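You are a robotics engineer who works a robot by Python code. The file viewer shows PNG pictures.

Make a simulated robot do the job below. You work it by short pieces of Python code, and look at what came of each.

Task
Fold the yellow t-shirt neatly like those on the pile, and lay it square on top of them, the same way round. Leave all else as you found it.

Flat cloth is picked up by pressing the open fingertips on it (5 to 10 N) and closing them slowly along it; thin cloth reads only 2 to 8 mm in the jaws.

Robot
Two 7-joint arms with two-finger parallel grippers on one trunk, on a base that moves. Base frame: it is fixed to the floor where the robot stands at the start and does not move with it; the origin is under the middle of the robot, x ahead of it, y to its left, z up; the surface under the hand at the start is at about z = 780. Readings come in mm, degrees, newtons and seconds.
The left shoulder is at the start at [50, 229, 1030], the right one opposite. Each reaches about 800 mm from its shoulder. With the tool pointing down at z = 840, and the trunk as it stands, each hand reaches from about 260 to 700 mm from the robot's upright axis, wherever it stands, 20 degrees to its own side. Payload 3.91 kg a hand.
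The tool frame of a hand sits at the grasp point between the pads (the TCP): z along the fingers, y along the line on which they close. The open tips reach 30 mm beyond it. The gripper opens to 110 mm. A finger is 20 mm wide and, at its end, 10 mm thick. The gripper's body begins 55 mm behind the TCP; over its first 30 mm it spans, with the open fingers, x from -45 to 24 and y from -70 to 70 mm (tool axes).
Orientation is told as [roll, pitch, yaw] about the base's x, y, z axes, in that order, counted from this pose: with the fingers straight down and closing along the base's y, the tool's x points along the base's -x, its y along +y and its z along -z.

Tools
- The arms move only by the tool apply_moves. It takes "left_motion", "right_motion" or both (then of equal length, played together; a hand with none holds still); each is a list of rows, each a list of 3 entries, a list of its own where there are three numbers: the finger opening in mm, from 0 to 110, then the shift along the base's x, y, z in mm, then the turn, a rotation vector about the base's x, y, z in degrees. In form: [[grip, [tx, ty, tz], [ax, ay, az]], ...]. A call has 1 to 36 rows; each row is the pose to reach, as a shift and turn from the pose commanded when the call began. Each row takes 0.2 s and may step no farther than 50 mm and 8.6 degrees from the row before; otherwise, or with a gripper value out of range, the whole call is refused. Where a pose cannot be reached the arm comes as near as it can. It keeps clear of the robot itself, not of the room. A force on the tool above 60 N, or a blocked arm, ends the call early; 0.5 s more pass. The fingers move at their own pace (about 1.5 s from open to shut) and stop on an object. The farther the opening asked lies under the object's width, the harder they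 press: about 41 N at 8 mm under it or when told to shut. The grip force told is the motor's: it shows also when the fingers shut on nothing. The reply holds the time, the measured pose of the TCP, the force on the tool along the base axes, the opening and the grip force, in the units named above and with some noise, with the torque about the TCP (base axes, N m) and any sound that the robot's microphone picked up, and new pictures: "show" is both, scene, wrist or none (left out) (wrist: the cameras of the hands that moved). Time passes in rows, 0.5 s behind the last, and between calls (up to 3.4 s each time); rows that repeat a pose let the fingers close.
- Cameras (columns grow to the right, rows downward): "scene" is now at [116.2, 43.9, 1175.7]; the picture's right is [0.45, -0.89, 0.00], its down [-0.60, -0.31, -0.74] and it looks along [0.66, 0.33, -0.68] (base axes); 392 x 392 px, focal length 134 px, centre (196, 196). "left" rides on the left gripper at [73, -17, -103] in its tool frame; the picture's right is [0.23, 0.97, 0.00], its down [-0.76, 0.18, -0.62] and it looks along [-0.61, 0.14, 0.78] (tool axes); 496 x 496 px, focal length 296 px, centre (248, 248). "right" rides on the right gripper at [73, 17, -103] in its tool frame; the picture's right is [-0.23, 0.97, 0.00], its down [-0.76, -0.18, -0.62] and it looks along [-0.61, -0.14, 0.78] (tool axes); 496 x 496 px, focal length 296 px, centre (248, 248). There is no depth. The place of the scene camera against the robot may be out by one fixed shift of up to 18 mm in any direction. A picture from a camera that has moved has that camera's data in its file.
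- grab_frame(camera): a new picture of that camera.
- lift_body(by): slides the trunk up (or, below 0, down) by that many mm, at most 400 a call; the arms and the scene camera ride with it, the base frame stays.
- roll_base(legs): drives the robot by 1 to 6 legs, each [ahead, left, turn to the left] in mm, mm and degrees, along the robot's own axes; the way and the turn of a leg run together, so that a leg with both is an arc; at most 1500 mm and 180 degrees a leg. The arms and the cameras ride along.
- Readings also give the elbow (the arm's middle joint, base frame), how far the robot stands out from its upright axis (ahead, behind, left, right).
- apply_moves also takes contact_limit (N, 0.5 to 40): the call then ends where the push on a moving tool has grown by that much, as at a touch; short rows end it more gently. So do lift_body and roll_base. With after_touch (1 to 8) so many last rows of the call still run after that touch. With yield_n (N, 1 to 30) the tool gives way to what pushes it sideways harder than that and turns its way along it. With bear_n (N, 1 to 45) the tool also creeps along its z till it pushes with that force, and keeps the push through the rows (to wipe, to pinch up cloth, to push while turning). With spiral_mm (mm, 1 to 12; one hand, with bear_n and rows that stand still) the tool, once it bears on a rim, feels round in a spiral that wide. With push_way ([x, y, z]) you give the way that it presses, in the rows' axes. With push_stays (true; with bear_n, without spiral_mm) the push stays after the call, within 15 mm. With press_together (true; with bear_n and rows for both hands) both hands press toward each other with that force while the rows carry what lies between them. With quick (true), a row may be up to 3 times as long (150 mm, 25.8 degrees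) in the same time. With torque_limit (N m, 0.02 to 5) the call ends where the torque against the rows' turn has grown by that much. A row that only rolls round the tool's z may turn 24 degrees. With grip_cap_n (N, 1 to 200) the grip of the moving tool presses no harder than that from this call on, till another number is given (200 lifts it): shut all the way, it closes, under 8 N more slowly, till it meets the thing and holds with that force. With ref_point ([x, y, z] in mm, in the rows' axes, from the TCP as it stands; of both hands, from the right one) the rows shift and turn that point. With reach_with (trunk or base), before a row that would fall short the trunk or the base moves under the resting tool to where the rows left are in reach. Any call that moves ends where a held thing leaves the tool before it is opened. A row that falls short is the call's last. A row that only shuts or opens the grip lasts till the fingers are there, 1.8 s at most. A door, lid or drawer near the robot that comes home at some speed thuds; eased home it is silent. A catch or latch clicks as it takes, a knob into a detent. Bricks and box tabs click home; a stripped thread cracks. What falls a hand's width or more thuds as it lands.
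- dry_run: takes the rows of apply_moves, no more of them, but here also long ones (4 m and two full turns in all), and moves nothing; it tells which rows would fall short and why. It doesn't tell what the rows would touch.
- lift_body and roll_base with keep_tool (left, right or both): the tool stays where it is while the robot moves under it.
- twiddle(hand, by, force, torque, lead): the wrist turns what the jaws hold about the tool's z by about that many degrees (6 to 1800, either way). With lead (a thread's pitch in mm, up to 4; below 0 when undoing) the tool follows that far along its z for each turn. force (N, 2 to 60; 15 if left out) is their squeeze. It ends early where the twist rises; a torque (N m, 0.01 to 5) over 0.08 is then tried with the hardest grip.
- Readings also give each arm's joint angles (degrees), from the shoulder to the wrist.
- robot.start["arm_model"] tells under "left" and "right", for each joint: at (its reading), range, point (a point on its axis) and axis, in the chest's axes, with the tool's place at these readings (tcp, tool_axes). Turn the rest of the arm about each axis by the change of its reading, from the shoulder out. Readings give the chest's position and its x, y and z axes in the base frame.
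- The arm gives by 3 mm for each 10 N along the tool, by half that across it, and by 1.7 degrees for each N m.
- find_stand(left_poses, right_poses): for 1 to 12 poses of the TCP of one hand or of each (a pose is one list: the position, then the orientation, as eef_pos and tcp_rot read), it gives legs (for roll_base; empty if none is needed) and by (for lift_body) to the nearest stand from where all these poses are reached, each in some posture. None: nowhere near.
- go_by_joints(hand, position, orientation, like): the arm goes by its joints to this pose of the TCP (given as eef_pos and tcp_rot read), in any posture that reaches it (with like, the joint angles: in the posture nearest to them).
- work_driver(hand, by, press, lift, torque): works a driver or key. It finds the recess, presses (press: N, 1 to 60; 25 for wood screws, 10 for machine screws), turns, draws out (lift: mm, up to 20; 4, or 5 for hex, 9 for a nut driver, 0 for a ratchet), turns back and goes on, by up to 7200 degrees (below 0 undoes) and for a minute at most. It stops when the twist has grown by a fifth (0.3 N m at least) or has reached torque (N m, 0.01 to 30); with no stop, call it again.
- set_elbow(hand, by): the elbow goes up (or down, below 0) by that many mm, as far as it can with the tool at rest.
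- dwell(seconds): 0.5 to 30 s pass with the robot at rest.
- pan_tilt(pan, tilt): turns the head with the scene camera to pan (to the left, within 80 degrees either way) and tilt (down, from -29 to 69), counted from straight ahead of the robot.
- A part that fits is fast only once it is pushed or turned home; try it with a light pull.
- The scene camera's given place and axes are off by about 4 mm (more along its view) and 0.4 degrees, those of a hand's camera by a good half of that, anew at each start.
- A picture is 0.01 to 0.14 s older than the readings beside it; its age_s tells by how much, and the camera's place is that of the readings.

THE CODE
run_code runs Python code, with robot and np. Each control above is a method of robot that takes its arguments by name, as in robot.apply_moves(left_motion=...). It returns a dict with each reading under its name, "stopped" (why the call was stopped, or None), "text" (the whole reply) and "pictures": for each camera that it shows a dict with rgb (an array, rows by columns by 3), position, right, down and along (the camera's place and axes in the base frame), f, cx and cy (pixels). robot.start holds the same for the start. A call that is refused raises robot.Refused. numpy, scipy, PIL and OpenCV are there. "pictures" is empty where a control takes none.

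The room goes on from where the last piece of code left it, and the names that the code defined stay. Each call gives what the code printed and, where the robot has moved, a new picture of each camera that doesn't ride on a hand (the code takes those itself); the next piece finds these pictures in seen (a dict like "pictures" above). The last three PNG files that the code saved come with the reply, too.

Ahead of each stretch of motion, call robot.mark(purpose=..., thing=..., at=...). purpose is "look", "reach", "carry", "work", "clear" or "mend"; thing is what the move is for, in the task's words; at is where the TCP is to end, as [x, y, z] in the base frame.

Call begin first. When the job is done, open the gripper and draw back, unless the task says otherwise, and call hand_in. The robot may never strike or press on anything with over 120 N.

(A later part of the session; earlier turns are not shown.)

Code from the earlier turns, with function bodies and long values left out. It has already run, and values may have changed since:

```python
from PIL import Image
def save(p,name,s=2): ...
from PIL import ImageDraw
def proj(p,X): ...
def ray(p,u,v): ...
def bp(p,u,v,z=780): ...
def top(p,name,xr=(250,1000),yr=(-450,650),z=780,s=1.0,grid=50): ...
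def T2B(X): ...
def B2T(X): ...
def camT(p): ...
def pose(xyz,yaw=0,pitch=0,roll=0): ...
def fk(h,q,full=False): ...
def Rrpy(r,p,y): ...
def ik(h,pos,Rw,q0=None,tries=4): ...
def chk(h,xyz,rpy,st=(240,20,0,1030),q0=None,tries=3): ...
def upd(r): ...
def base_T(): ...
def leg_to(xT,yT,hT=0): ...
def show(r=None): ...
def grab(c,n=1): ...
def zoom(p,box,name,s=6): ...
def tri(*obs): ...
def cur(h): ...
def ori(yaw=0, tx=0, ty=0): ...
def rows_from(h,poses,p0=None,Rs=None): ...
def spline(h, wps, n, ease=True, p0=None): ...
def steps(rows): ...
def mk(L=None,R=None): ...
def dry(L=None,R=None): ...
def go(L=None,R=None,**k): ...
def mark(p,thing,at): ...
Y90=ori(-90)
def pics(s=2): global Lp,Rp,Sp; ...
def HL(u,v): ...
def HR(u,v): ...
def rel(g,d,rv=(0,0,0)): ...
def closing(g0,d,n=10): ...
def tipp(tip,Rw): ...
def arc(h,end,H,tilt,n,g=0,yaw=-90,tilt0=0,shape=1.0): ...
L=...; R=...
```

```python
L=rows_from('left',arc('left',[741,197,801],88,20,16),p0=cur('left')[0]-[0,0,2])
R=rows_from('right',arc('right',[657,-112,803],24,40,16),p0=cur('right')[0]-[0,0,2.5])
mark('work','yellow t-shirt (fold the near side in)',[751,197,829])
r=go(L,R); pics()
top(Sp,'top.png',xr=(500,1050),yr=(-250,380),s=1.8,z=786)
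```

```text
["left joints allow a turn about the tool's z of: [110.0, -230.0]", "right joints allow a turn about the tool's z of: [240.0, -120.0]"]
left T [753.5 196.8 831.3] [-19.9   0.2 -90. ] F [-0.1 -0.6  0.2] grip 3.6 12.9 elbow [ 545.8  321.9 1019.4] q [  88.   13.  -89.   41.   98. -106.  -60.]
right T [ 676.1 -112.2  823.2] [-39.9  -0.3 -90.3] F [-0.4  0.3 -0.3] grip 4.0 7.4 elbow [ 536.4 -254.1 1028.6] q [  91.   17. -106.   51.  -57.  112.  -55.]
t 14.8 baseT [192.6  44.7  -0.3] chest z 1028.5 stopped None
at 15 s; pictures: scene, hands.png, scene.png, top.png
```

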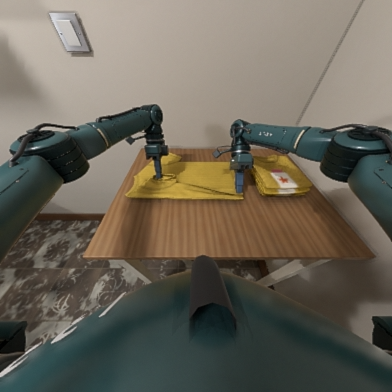

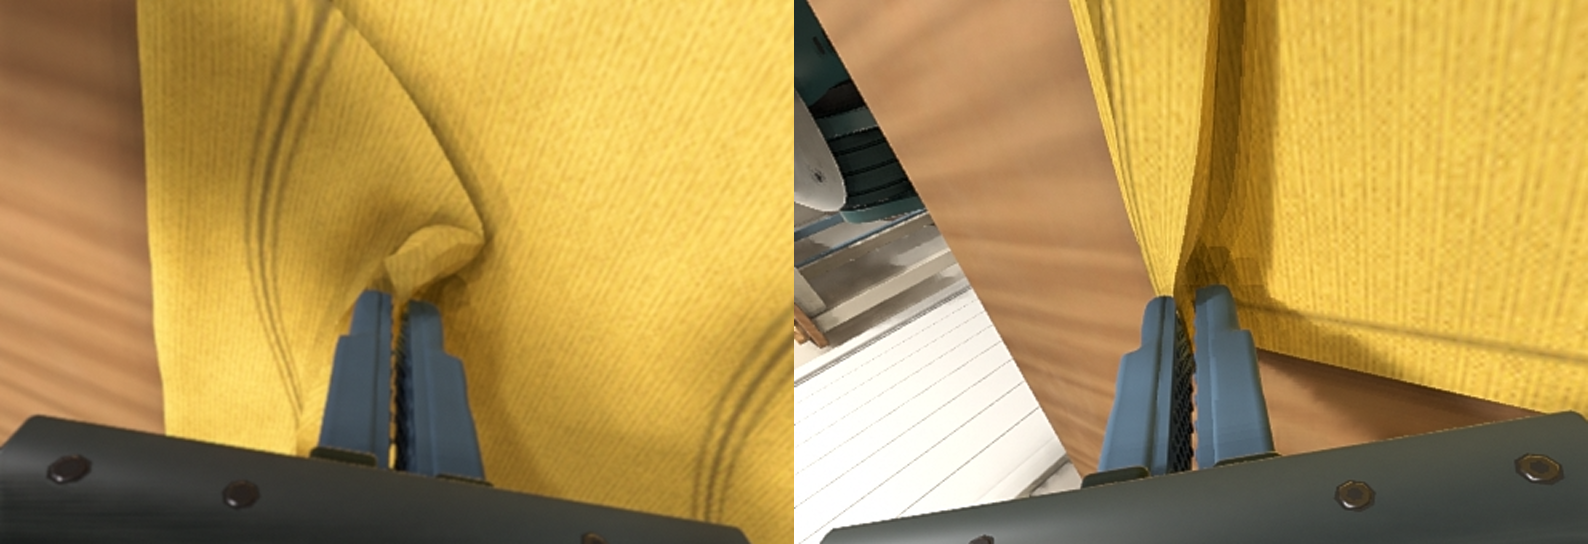

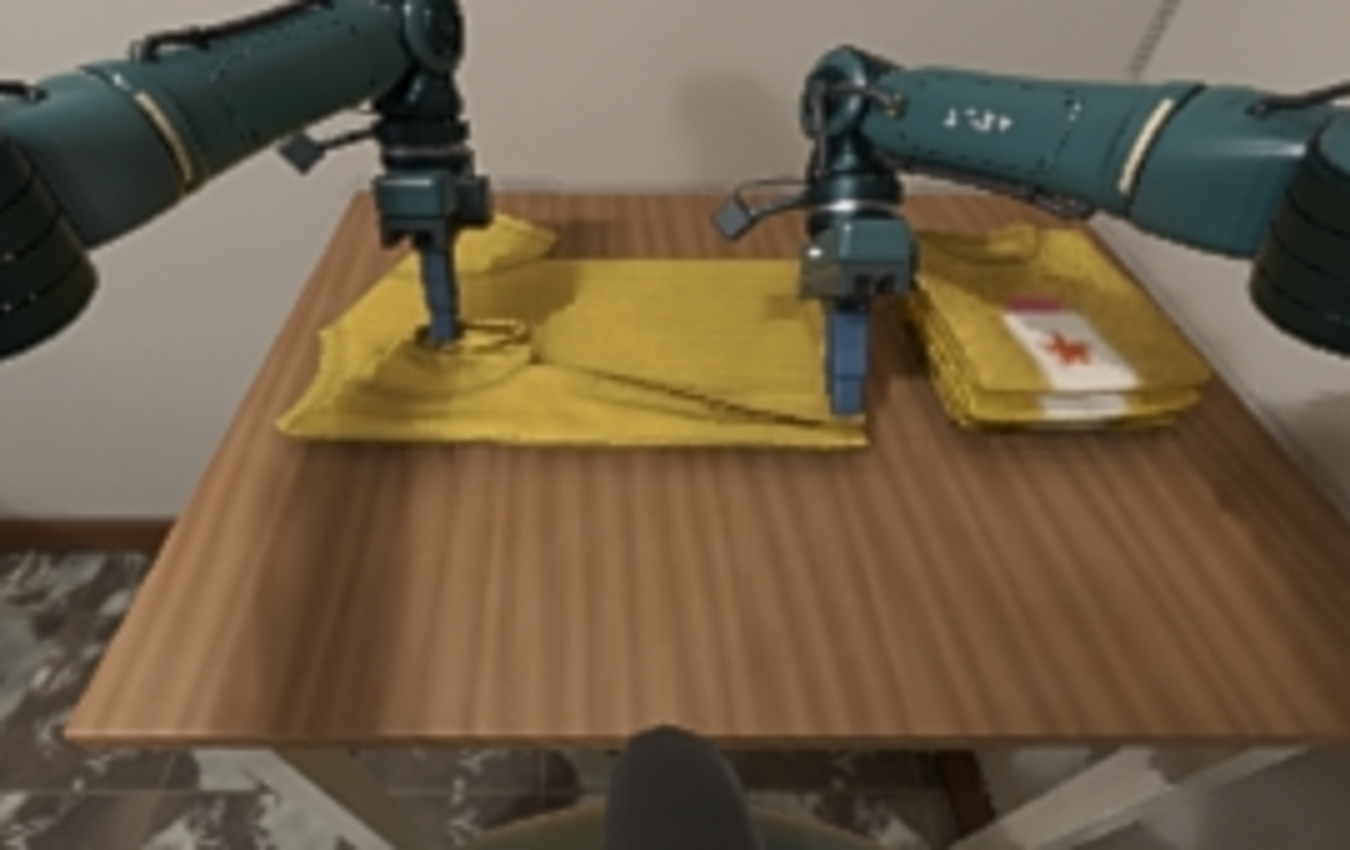

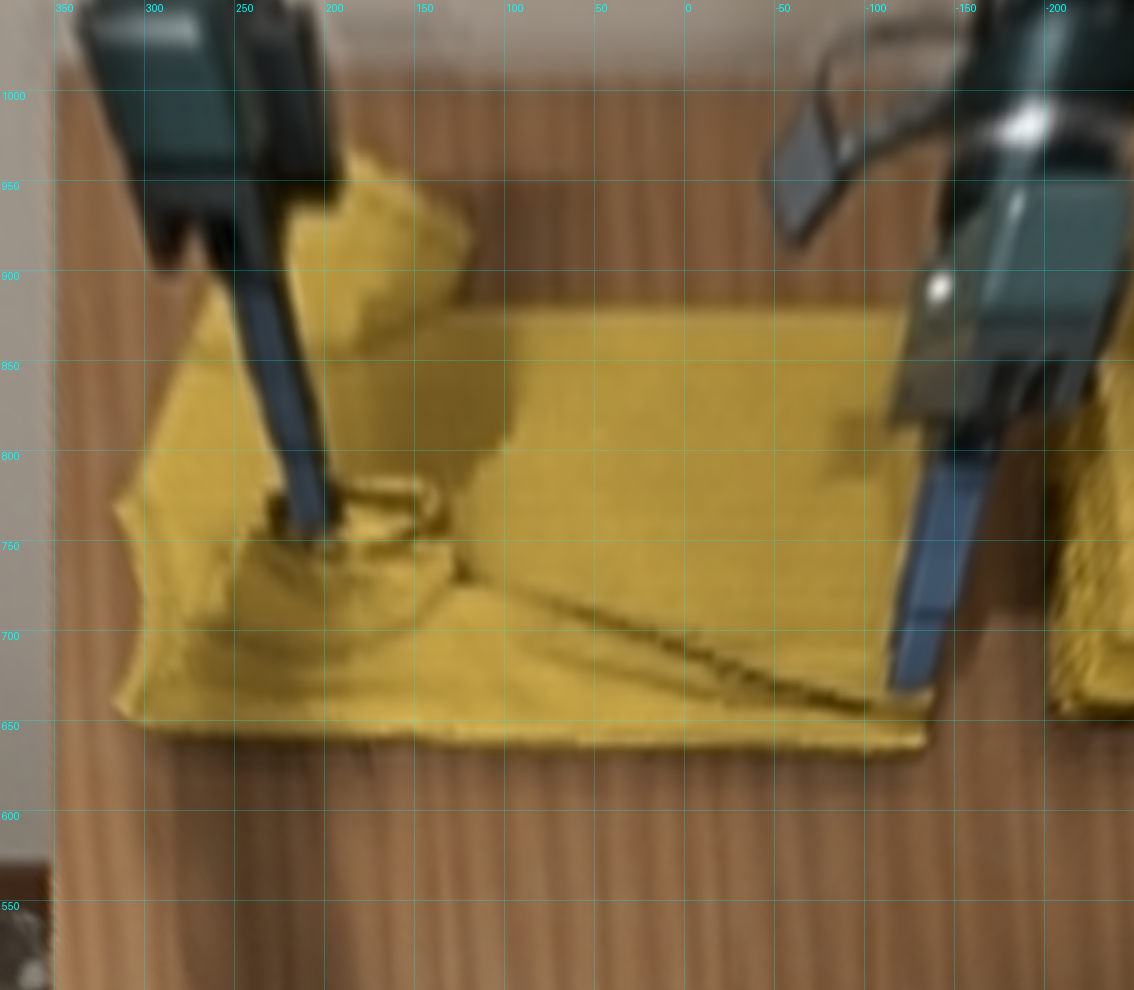

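```python
for z in (786,790):
    print(z,[bp(*HL(u,v),z) for u,v in [(138,0),(146,150),(153,330),(165,430)]])
print([bp(*HL(u,v),790) for u,v in [(335,5),(485,240)]])
print([bp(*HR(u,v),800) for u,v in [(1070,0),(1143,280)]])
zoom(Sp,(115,150,255,210),'a.png',10)
save(Lp,'left.png'); save(Rp,'right.png')
```

```text
786 [array([637.9, 256.4, 786. ]), array([636.4, 214.6, 786. ]), array([632.1, 138.4, 786. ]), array([633.8,  77.2, 786. ])]
790 [array([641.6, 256.8, 790. ]), array([640.1, 216.1, 790. ]), array([635.9, 142. , 790. ]), array([637.6,  82.4, 790. ])]
[array([702.9, 268.8, 790. ]), array([759.5, 226. , 790. ])]
[array([647.6, -29.3, 800. ]), array([641.4, -99.3, 800. ])]
at 15 s; pictures: a.png, left.png, right.png
```

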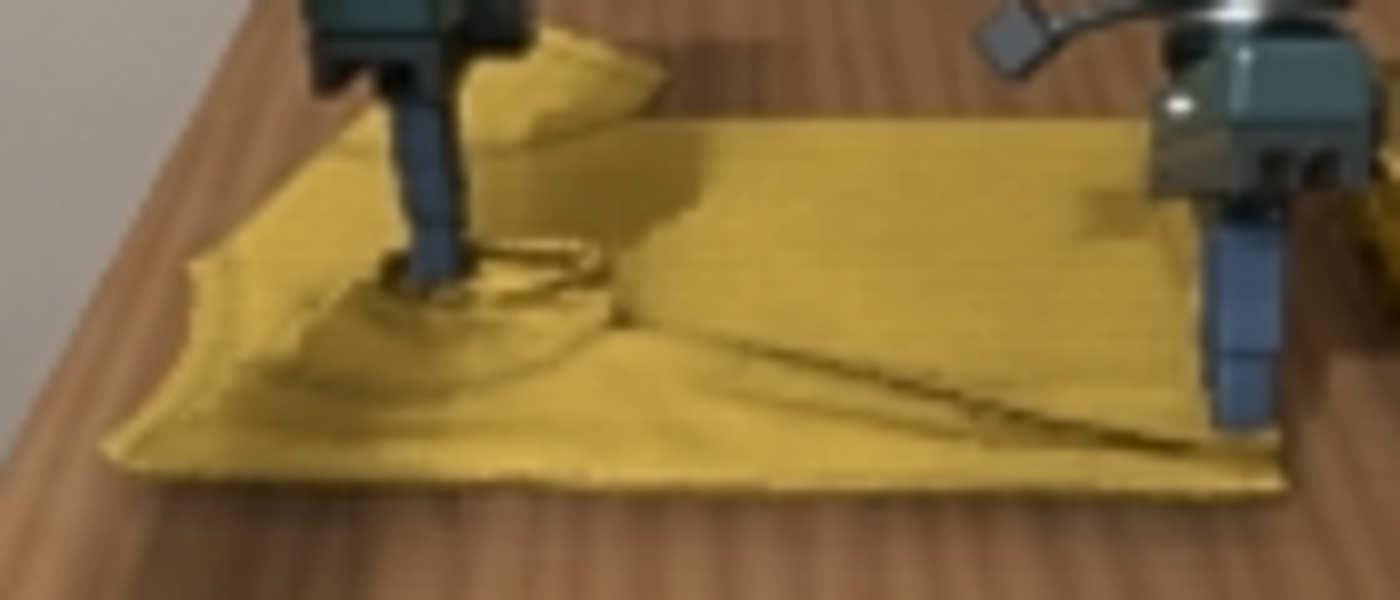

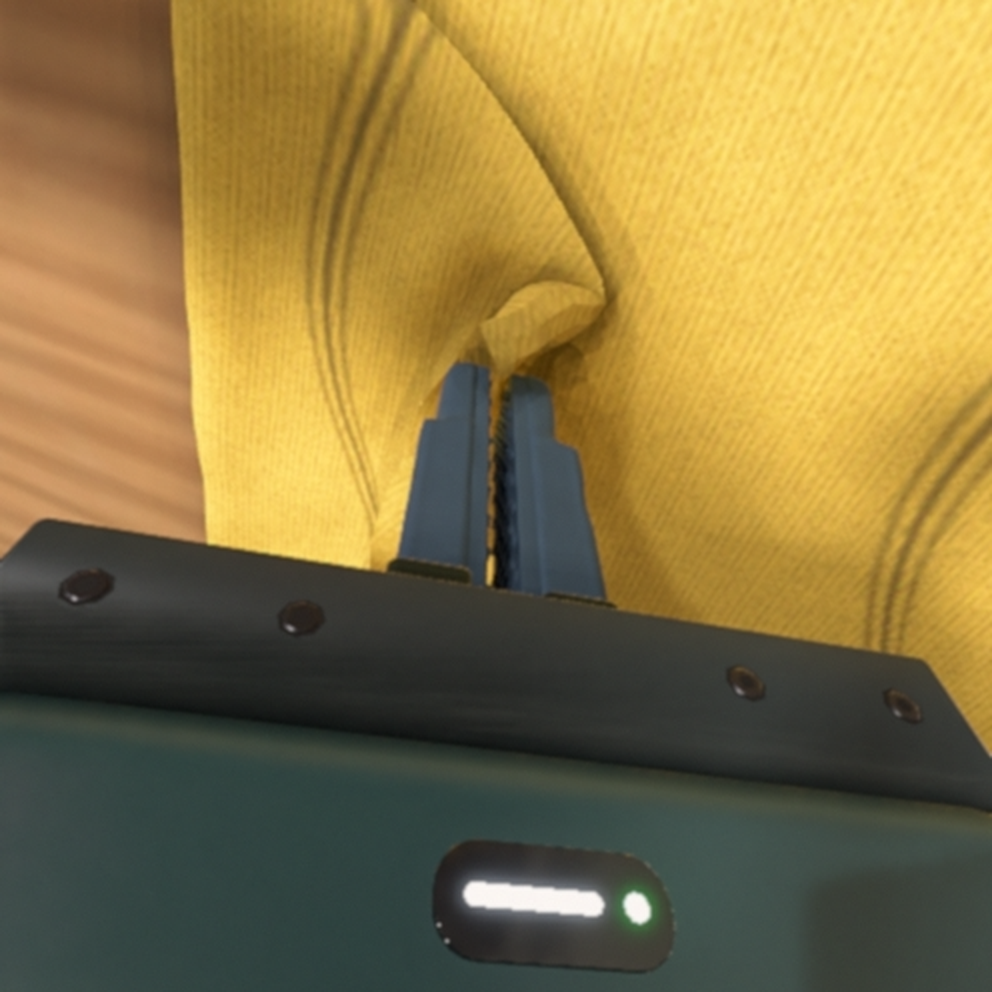

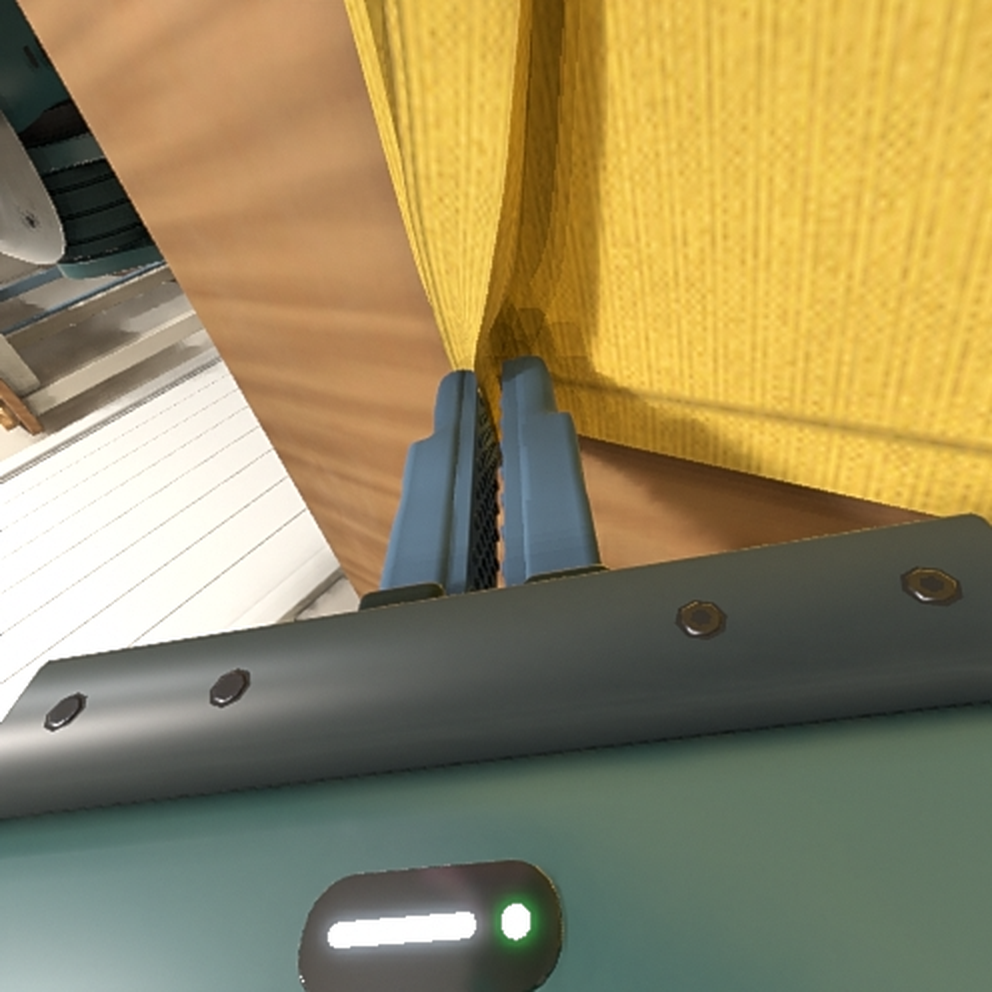

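```python
cl,_=cur('left'); cr,_=cur('right')
L=rows_from('left',spline('left',[(0.3,26,cl+[6,0,5],ori(-90,0,20)),(0.55,40,cl+[22,0,17],ori(-90,0,16)),(1,40,[800,197,895],ori(-90,0,0))],11,ease=False))
R=rows_from('right',spline('right',[(0.3,26,cr+[8,0,8],ori(-90,0,40)),(0.55,40,cr+[28,0,20],ori(-90,0,33)),(1,40,[770,-112,900],ori(-90,0,0))],11,ease=False))
dry(L,R)
mark('clear','yellow t-shirt',[800,197,895])
r=go(L,R); pics()
top(Sp,'top.png',xr=(500,1050),yr=(-250,380),s=1.8,z=786)
```

```text
[(np.float64(12.9), np.float64(4.2)), (np.float64(22.5), np.float64(8.9))] every row is in reach
Traceback (most recent call last):
  File "code17", line 7, in <module>
    r=go(L,R); pics()
  File "code9", line 35, in go
    r=upd(robot.apply_moves(**mk(L,R),**k))
          ~~~~~~~~~~~~~~~~~^^^^^^^^^^^^^^^
Refused: row 11 steps farther than a row can; nothing moved
at 15 s; pictures: scene
```

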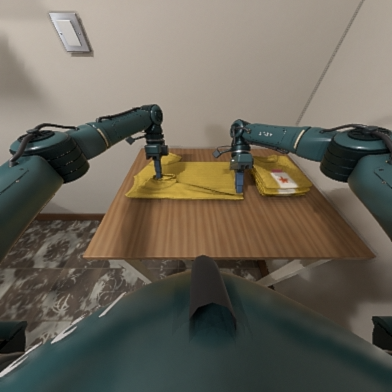

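```python
L=rows_from('left',spline('left',[(0.3,26,cl+[6,0,5],ori(-90,0,20)),(0.55,40,cl+[22,0,17],ori(-90,0,16)),(1,40,[800,197,895],ori(-90,0,0))],13))
R=rows_from('right',spline('right',[(0.3,26,cr+[8,0,8],ori(-90,0,40)),(0.55,40,cr+[28,0,20],ori(-90,0,31)),(1,40,[770,-112,900],ori(-90,0,0))],13))
dry(L,R)
r=go(L,R); pics()
top(Sp,'top.png',xr=(500,1050),yr=(-250,380),s=1.8,z=786)
```

```text
[(np.float64(9.9), np.float64(3.0)), (np.float64(16.5), np.float64(5.8))] every row is in reach
["left joints allow a turn about the tool's z of: [110.0, -230.0]", "right joints allow a turn about the tool's z of: [230.0, -120.0]"]
left T [798.3 197.5 891.4] [ -0.1  -0.1 -90. ] F [ 0.3  0.1 -0.1] grip 40.3 0.1 elbow [ 540.8  345.9 1055.5] q [ 94.  17. -87.  51.  91. -96. -56.]
right T [ 770.1 -113.2  899.4] [  0.    0.2 -89.8] F [ 0.5  0.2 -0.1] grip 40.4 0.2 elbow [ 521.7 -282.4 1098.3] q [ 105.   22. -106.   63.  -73.   87.  -52.]
t 18.0 baseT [192.6  44.6  -0.3] chest z 1029.5 stopped None
at 18 s; pictures: scene, hands.png, scene.png, top.png
```

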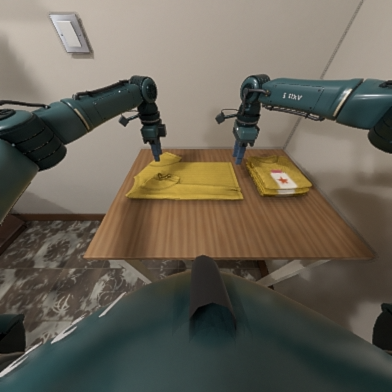

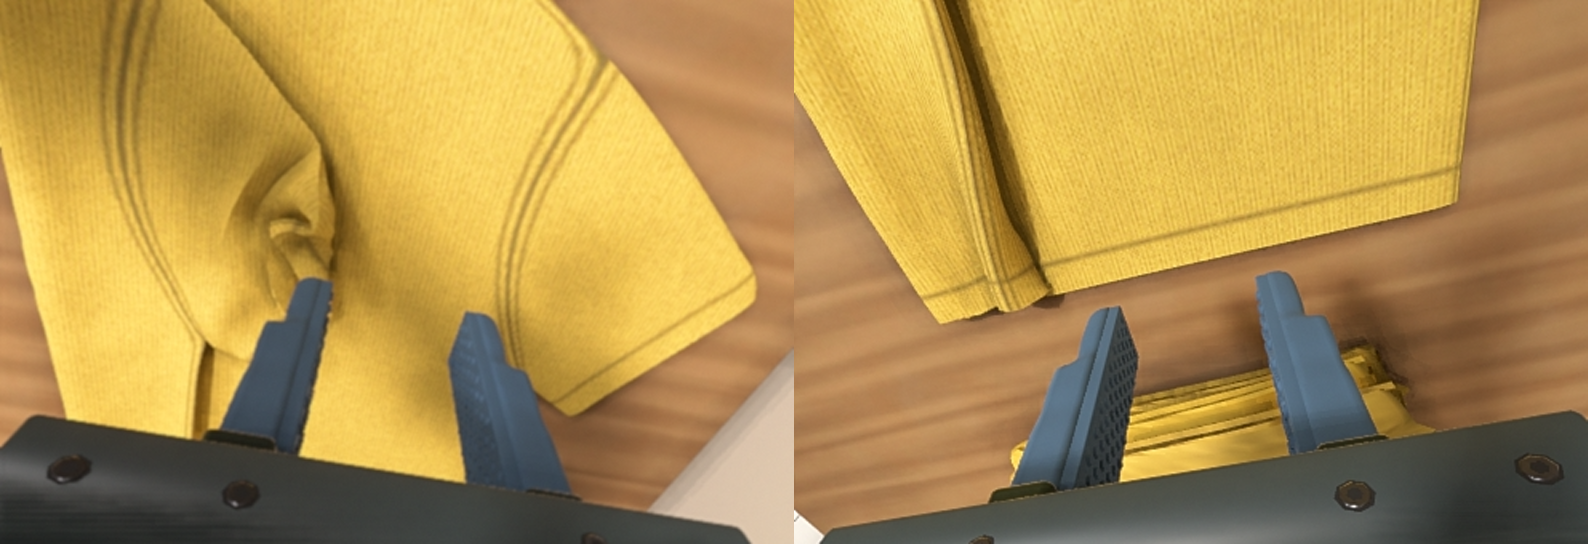

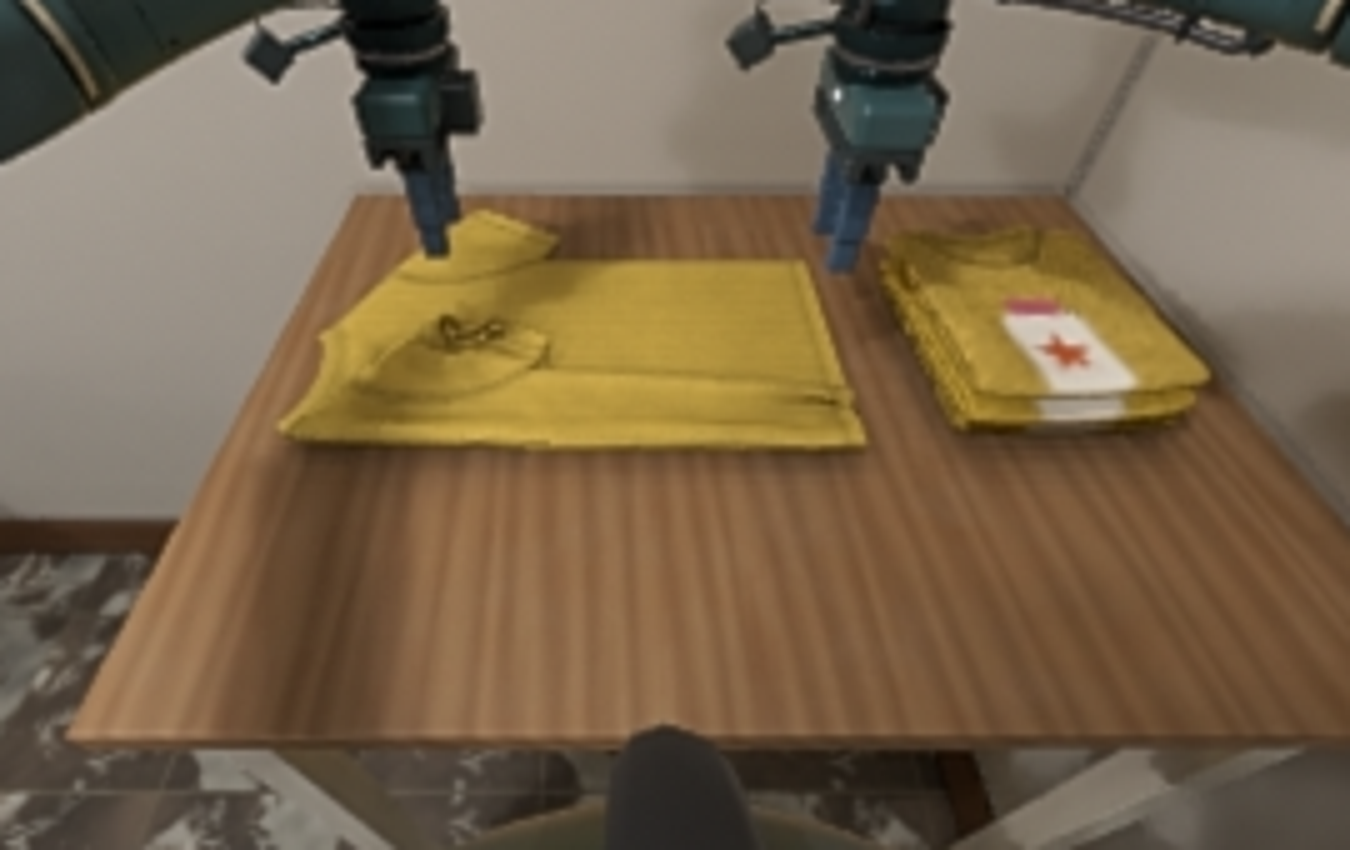

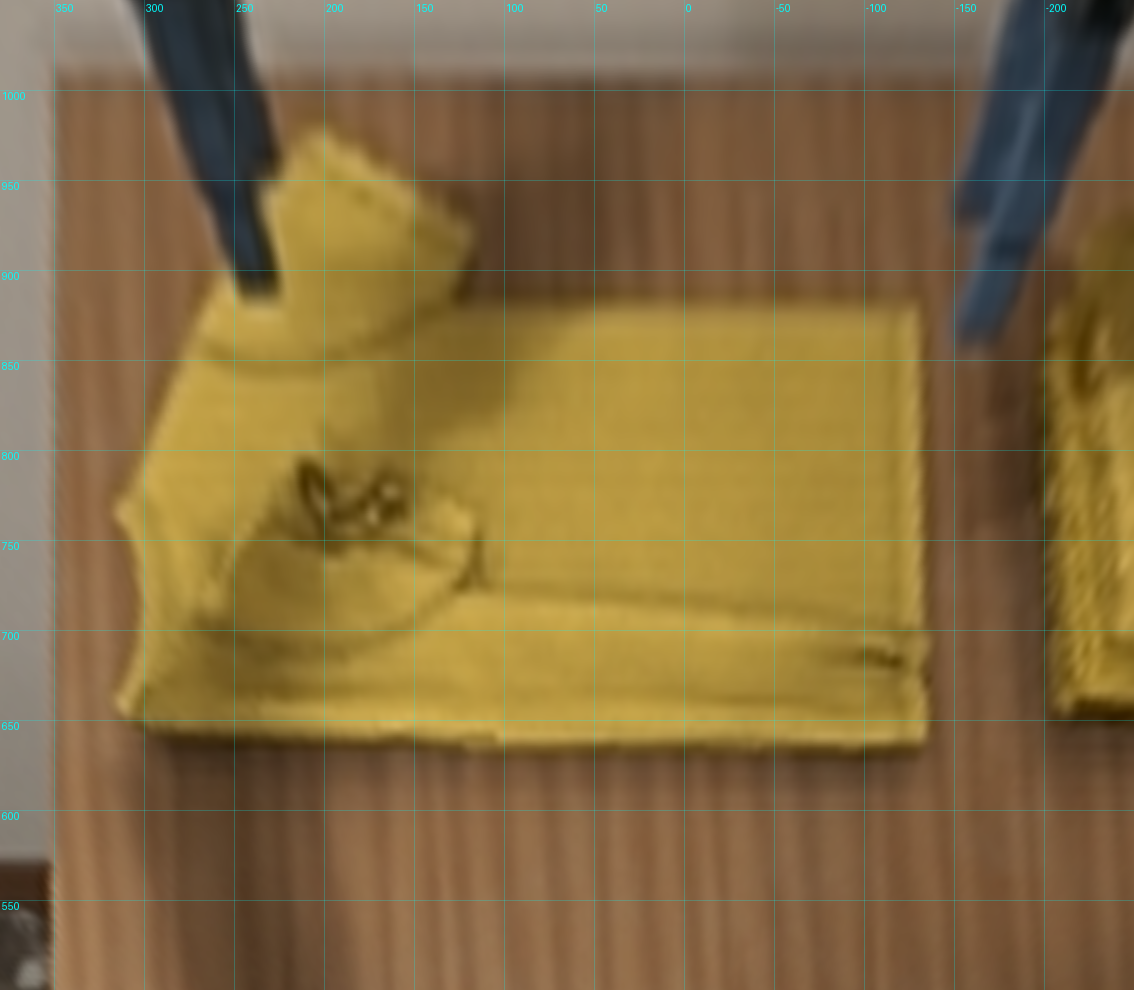

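```python
L2,R2,S2=Lp,Rp,Sp
zoom(Lp,(100,40,260,290),'a.png',5); zoom(Rp,(40,60,220,230),'b.png',6); zoom(Sp,(115,150,255,210),'c.png',10)
print('sleeve far',[bp(*HL(u,v),783) for u,v in [(755,300),(752,268),(570,415),(610,62)]])
print('hem far',[bp(*HR(u,v),783) for u,v in [(1457,203),(1477,0),(1050,295),(940,323),(795,90)]])
print('table back edge',[bp(*HL(u,v),780) for u,v in [(793,350),(655,510)]])
print('fold',[bp(*HL(u,v),787) for u,v in [(0,150),(65,415)]])
```

```text
sleeve far [array([977.1, 204.6, 783. ]), array([964.4, 218.7, 783. ]), array([922.1, 115.1, 783. ]), array([859.9, 275.7, 783. ])]
hem far [array([ 888.4, -126.4,  783. ]), array([887.3, -54.9, 783. ]), array([ 693.3, -127.8,  783. ]), array([ 630.3, -130. ,  783. ]), array([631.1, -24. , 783. ])]
table back edge [array([1020. ,  182.7,  780. ]), array([1023.5,   44. ,  780. ])]
fold [array([636.5, 194.6, 787. ]), array([634. ,  51.1, 787. ])]
at 18 s; pictures: a.png, b.png, c.png
```

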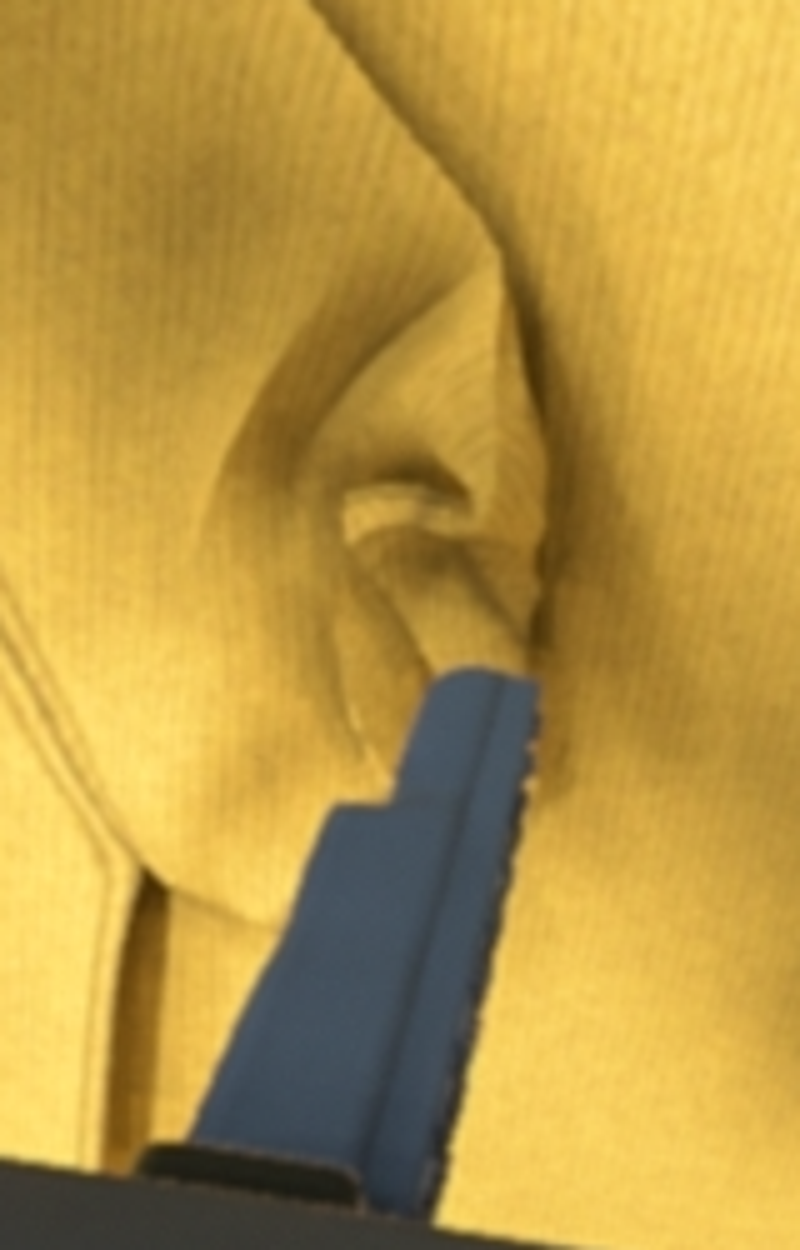

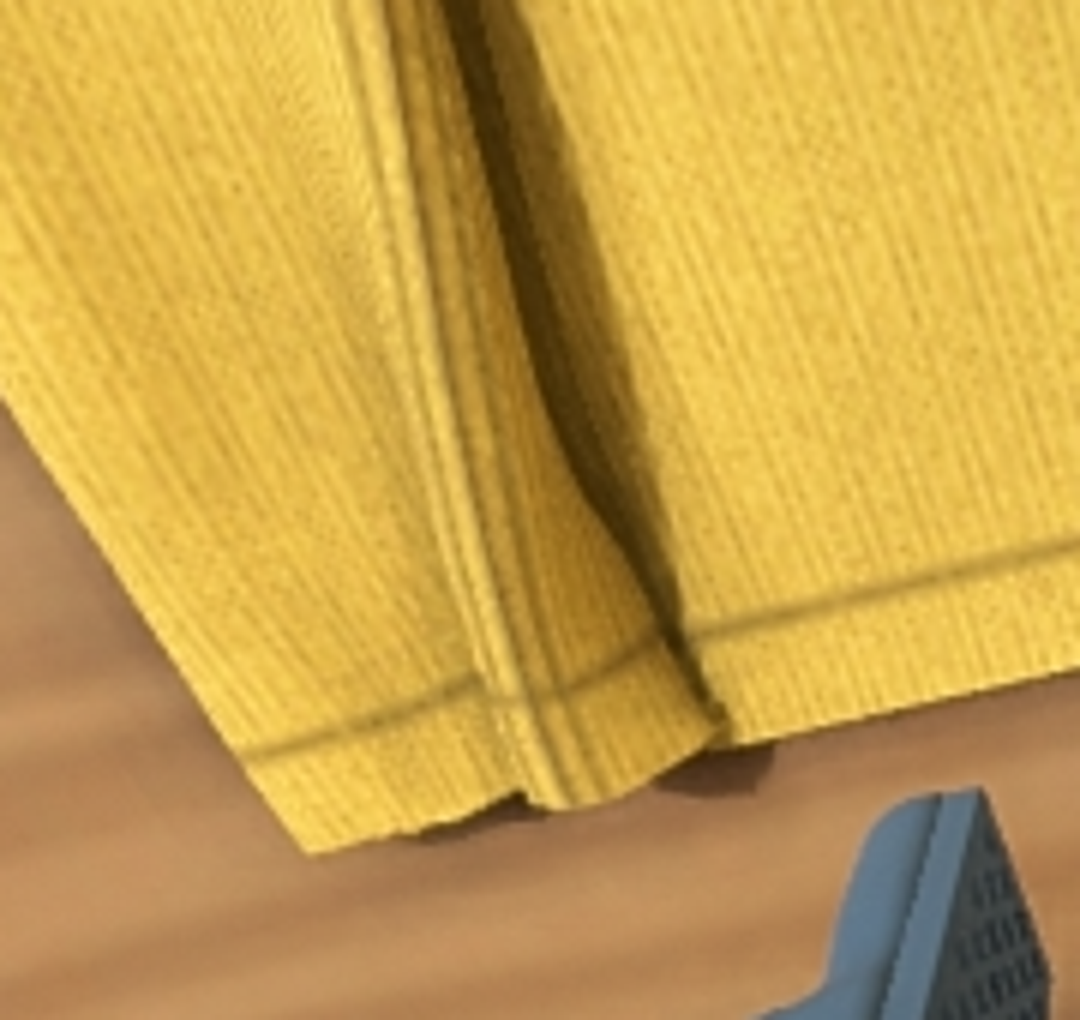

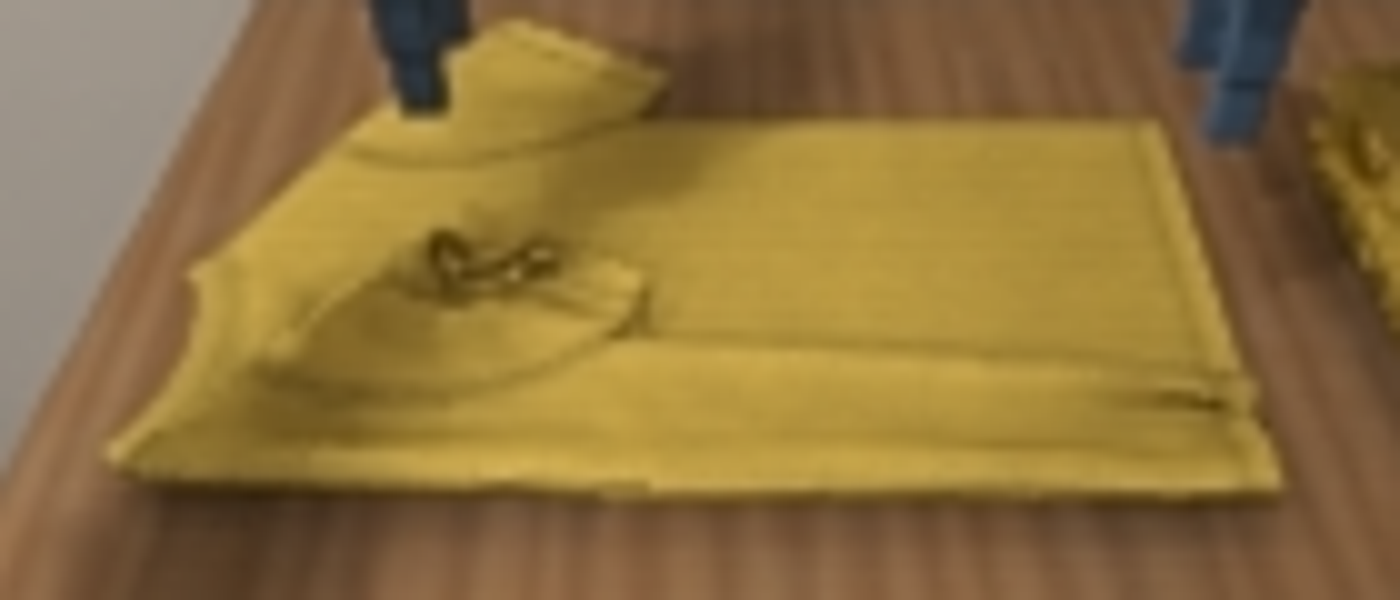

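```python
S8=grab('scene',10); L8=grab('left',4)
ims=[]
for z in (790,800,810):
    a=top(L8,None,xr=(690,830),yr=(100,270),z=z,s=3,grid=0); b=top(S8,None,xr=(690,830),yr=(100,270),z=z,s=3,grid=0)
    im=np.vstack([a,np.clip(b*1.3,0,255).astype(np.uint8)]); I=Image.fromarray(im); D=ImageDraw.Draw(I,'RGBA')
    for o in (0,420):
        for x in range(700,830,25): D.line([(0,o+(830-x)*3),(510,o+(830-x)*3)],fill=(0,0,255,50)); D.text((2,o+(830-x)*3),str(x),fill=(0,0,255,255))
    for y in range(125,270,25): D.line([((270-y)*3,0),((270-y)*3,840)],fill=(0,0,255,50)); D.text(((270-y)*3,2),str(y),fill=(0,0,255,255))
    ims.append(np.array(I))
Image.fromarray(np.hstack(ims)).save('a.png')
```

```text
at 18 s; pictures: a.png
```

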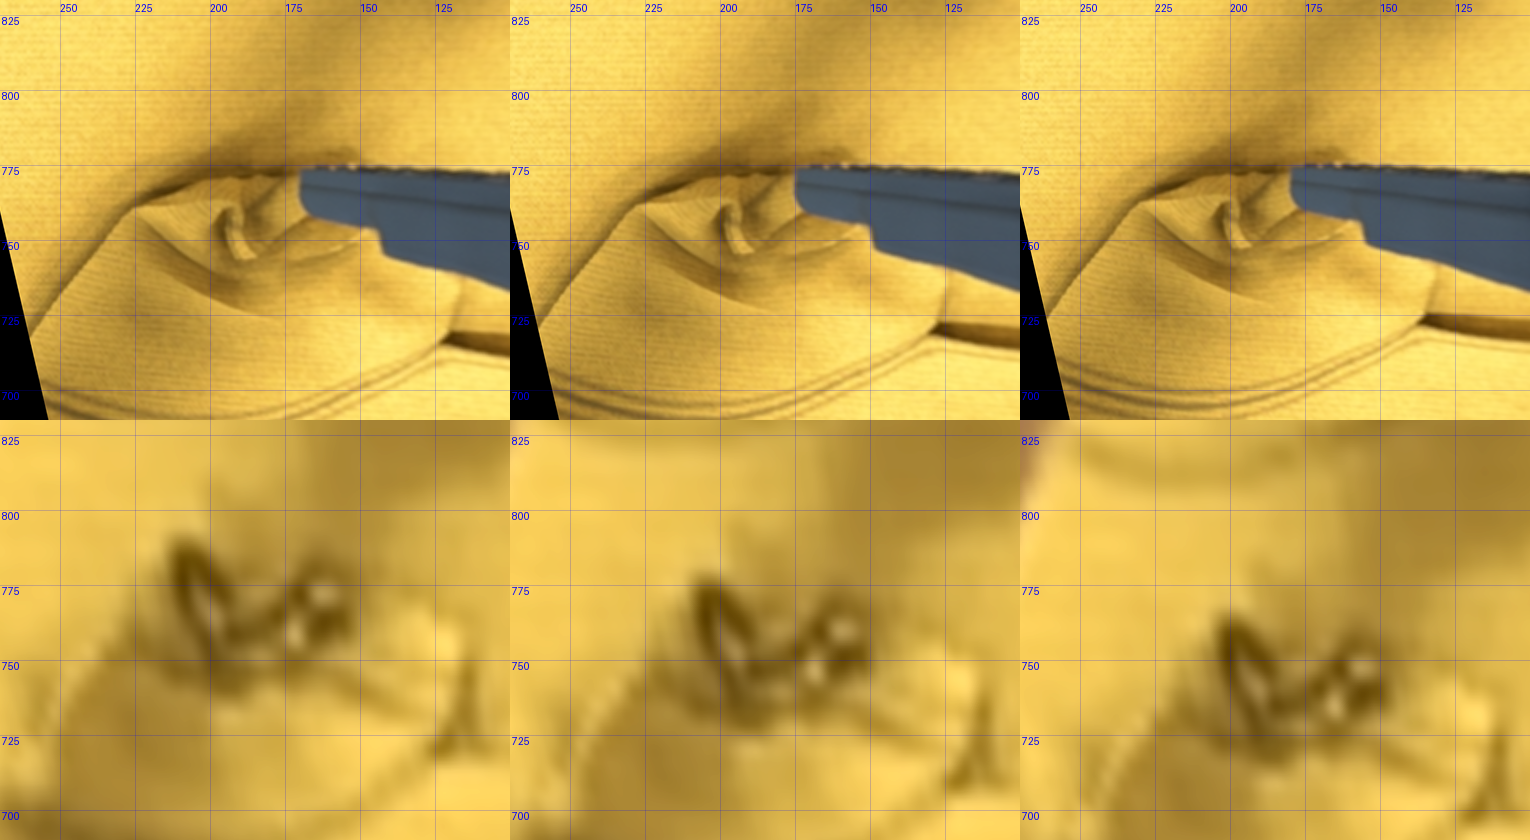

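```python
L=rows_from('left',spline('left',[(0.6,0,[728,192,855],Y90),(1,0,[720,190,822],Y90)],9))
dry(L)
mark('mend','yellow t-shirt (smooth the curled sleeve tip)',[720,190,816])
r=go(L)
r=go([rel(0,[0,0,-2])]*4,bear_n=2)
pics()
```

```text
[(np.float64(18.5), np.float64(0.0))] every row is in reach
["left joints allow a turn about the tool's z of: [130.0, -210.0]"]
left T [720.2 190.5 824. ] [ -0.1   0.1 -90. ] F [ 1.5 -0.4 -0.9] grip 0.0 31.8 elbow [ 515.7  410.4 1020.7] q [ 88.  30. -90.  81.  88. -89. -38.]
right T [ 769.8 -113.   899. ] [ -0.1   0.2 -89.8] F [-0.2 -0.8  0.7] grip 40.4 0.0 elbow [ 522.1 -283.4 1098.7] q [ 104.   22. -106.   63.  -73.   87.  -52.]
t 20.2 baseT [192.6  44.7  -0.3] chest z 1029.9 stopped None
["left joints allow a turn about the tool's z of: [130.0, -210.0]"]
left T [720.1 190.6 818.8] [ -0.1   0.1 -90. ] F [-1.2 -0.1  0.1] grip 0.0 31.9 elbow [ 516.7  412.9 1018.1] q [ 88.  30. -90.  81.  88. -88. -39.]
right T [ 769.9 -113.1  899. ] [ -0.1   0.2 -89.8] F [ 0.7 -0.2  0.7] grip 40.4 0.0 elbow [ 522.1 -283.4 1098.7] q [ 104.   22. -106.   63.  -73.   87.  -52.]
t 21.4 baseT [192.6  44.7  -0.3] chest z 1029.9 stopped None
at 21 s; pictures: scene, hands.png, scene.png
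```

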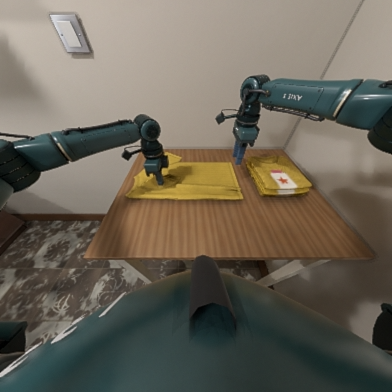

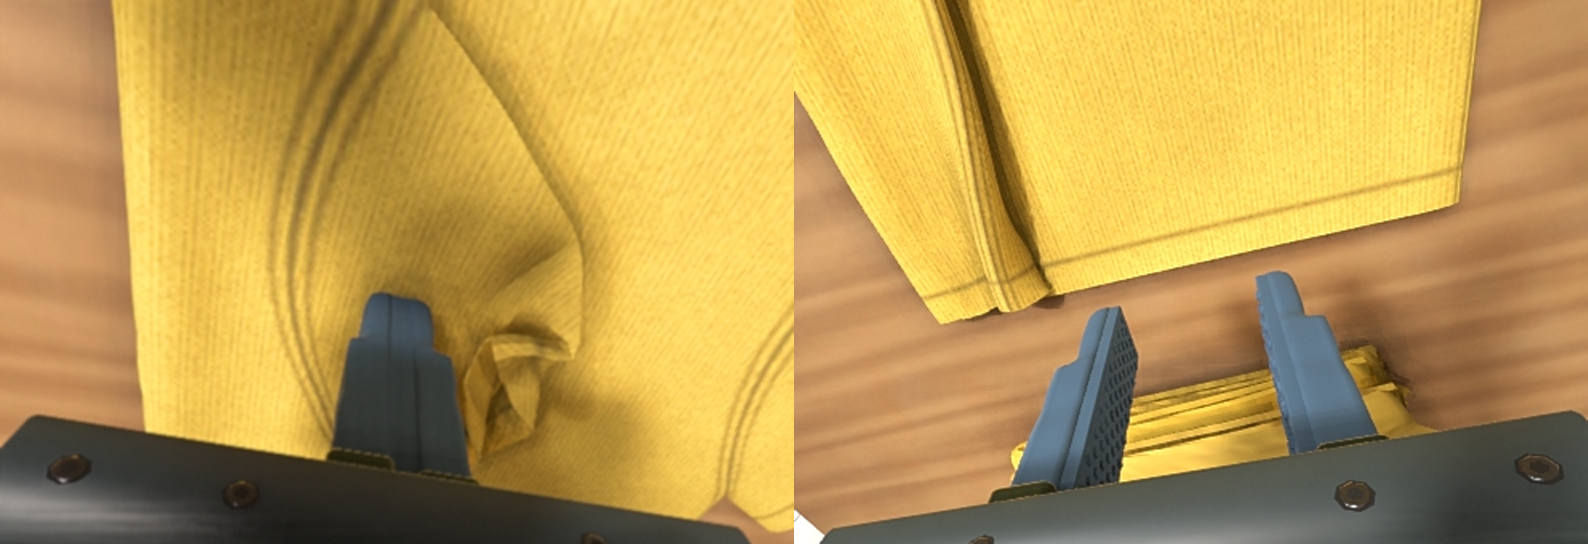

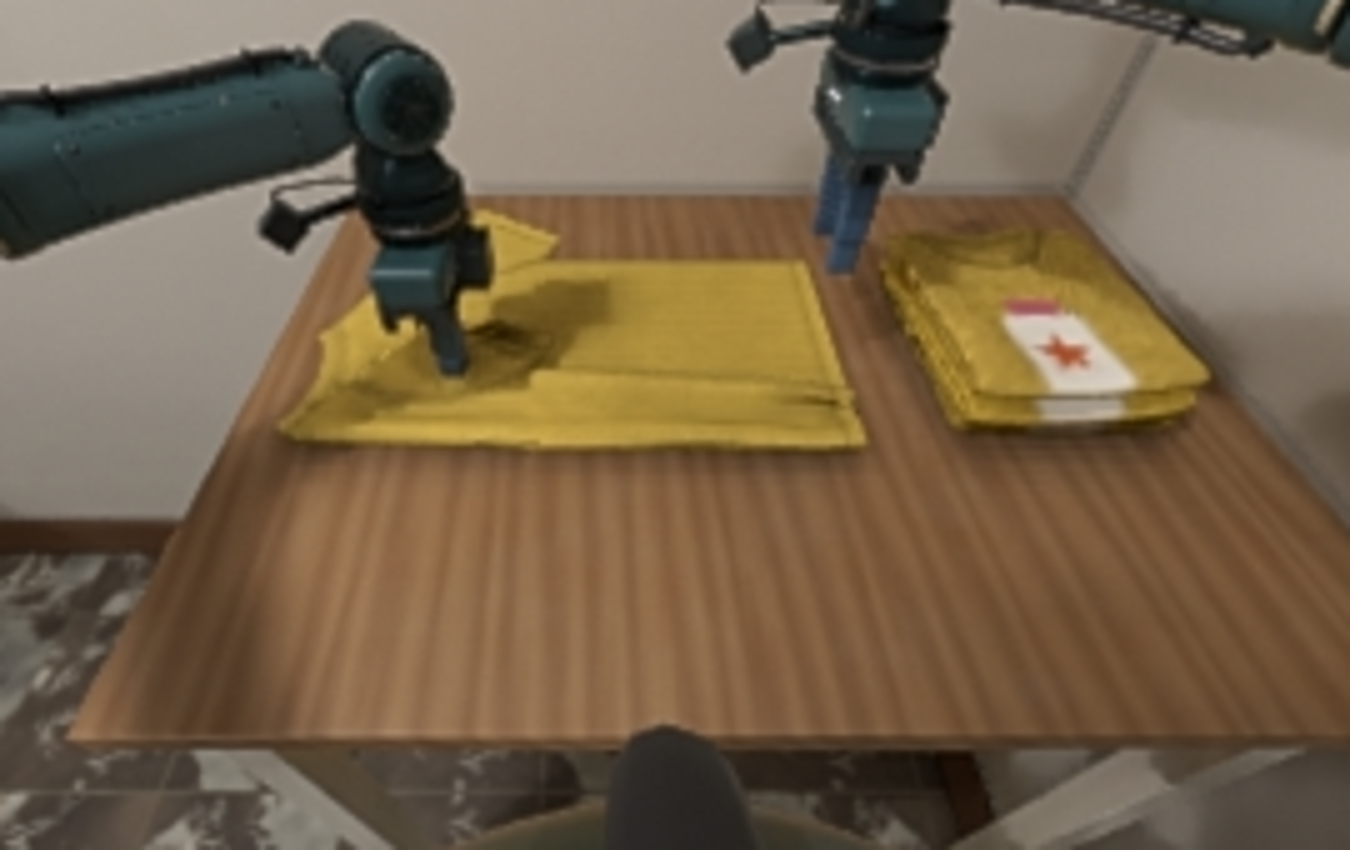

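```python
rows=[rel(0,[0,0,-2.5])]*2+[rel(g,[g/2,0,-2.5]) for g in np.linspace(8,80,10)]
r=go(rows,bear_n=2)
pics()
```

```text
["left joints allow a turn about the tool's z of: [120.0, -220.0]"]
left T [760.6 189.  814.9] [ -0.3   0.2 -90. ] F [-0.4 -0.1  2.6] grip 80.0 0.1 elbow [ 531.7  377.5 1013.4] q [ 87.  24. -89.  67.  88. -89. -46.]
right T [ 769.6 -113.2  899.1] [ -0.1   0.2 -89.8] F [-0.3 -0.5 -0.8] grip 40.4 0.2 elbow [ 522.1 -283.4 1098.7] q [ 104.   22. -106.   63.  -73.   87.  -52.]
t 24.2 baseT [192.6  44.7  -0.3] chest z 1029.9 stopped None
at 24 s; pictures: scene, hands.png, scene.png
```

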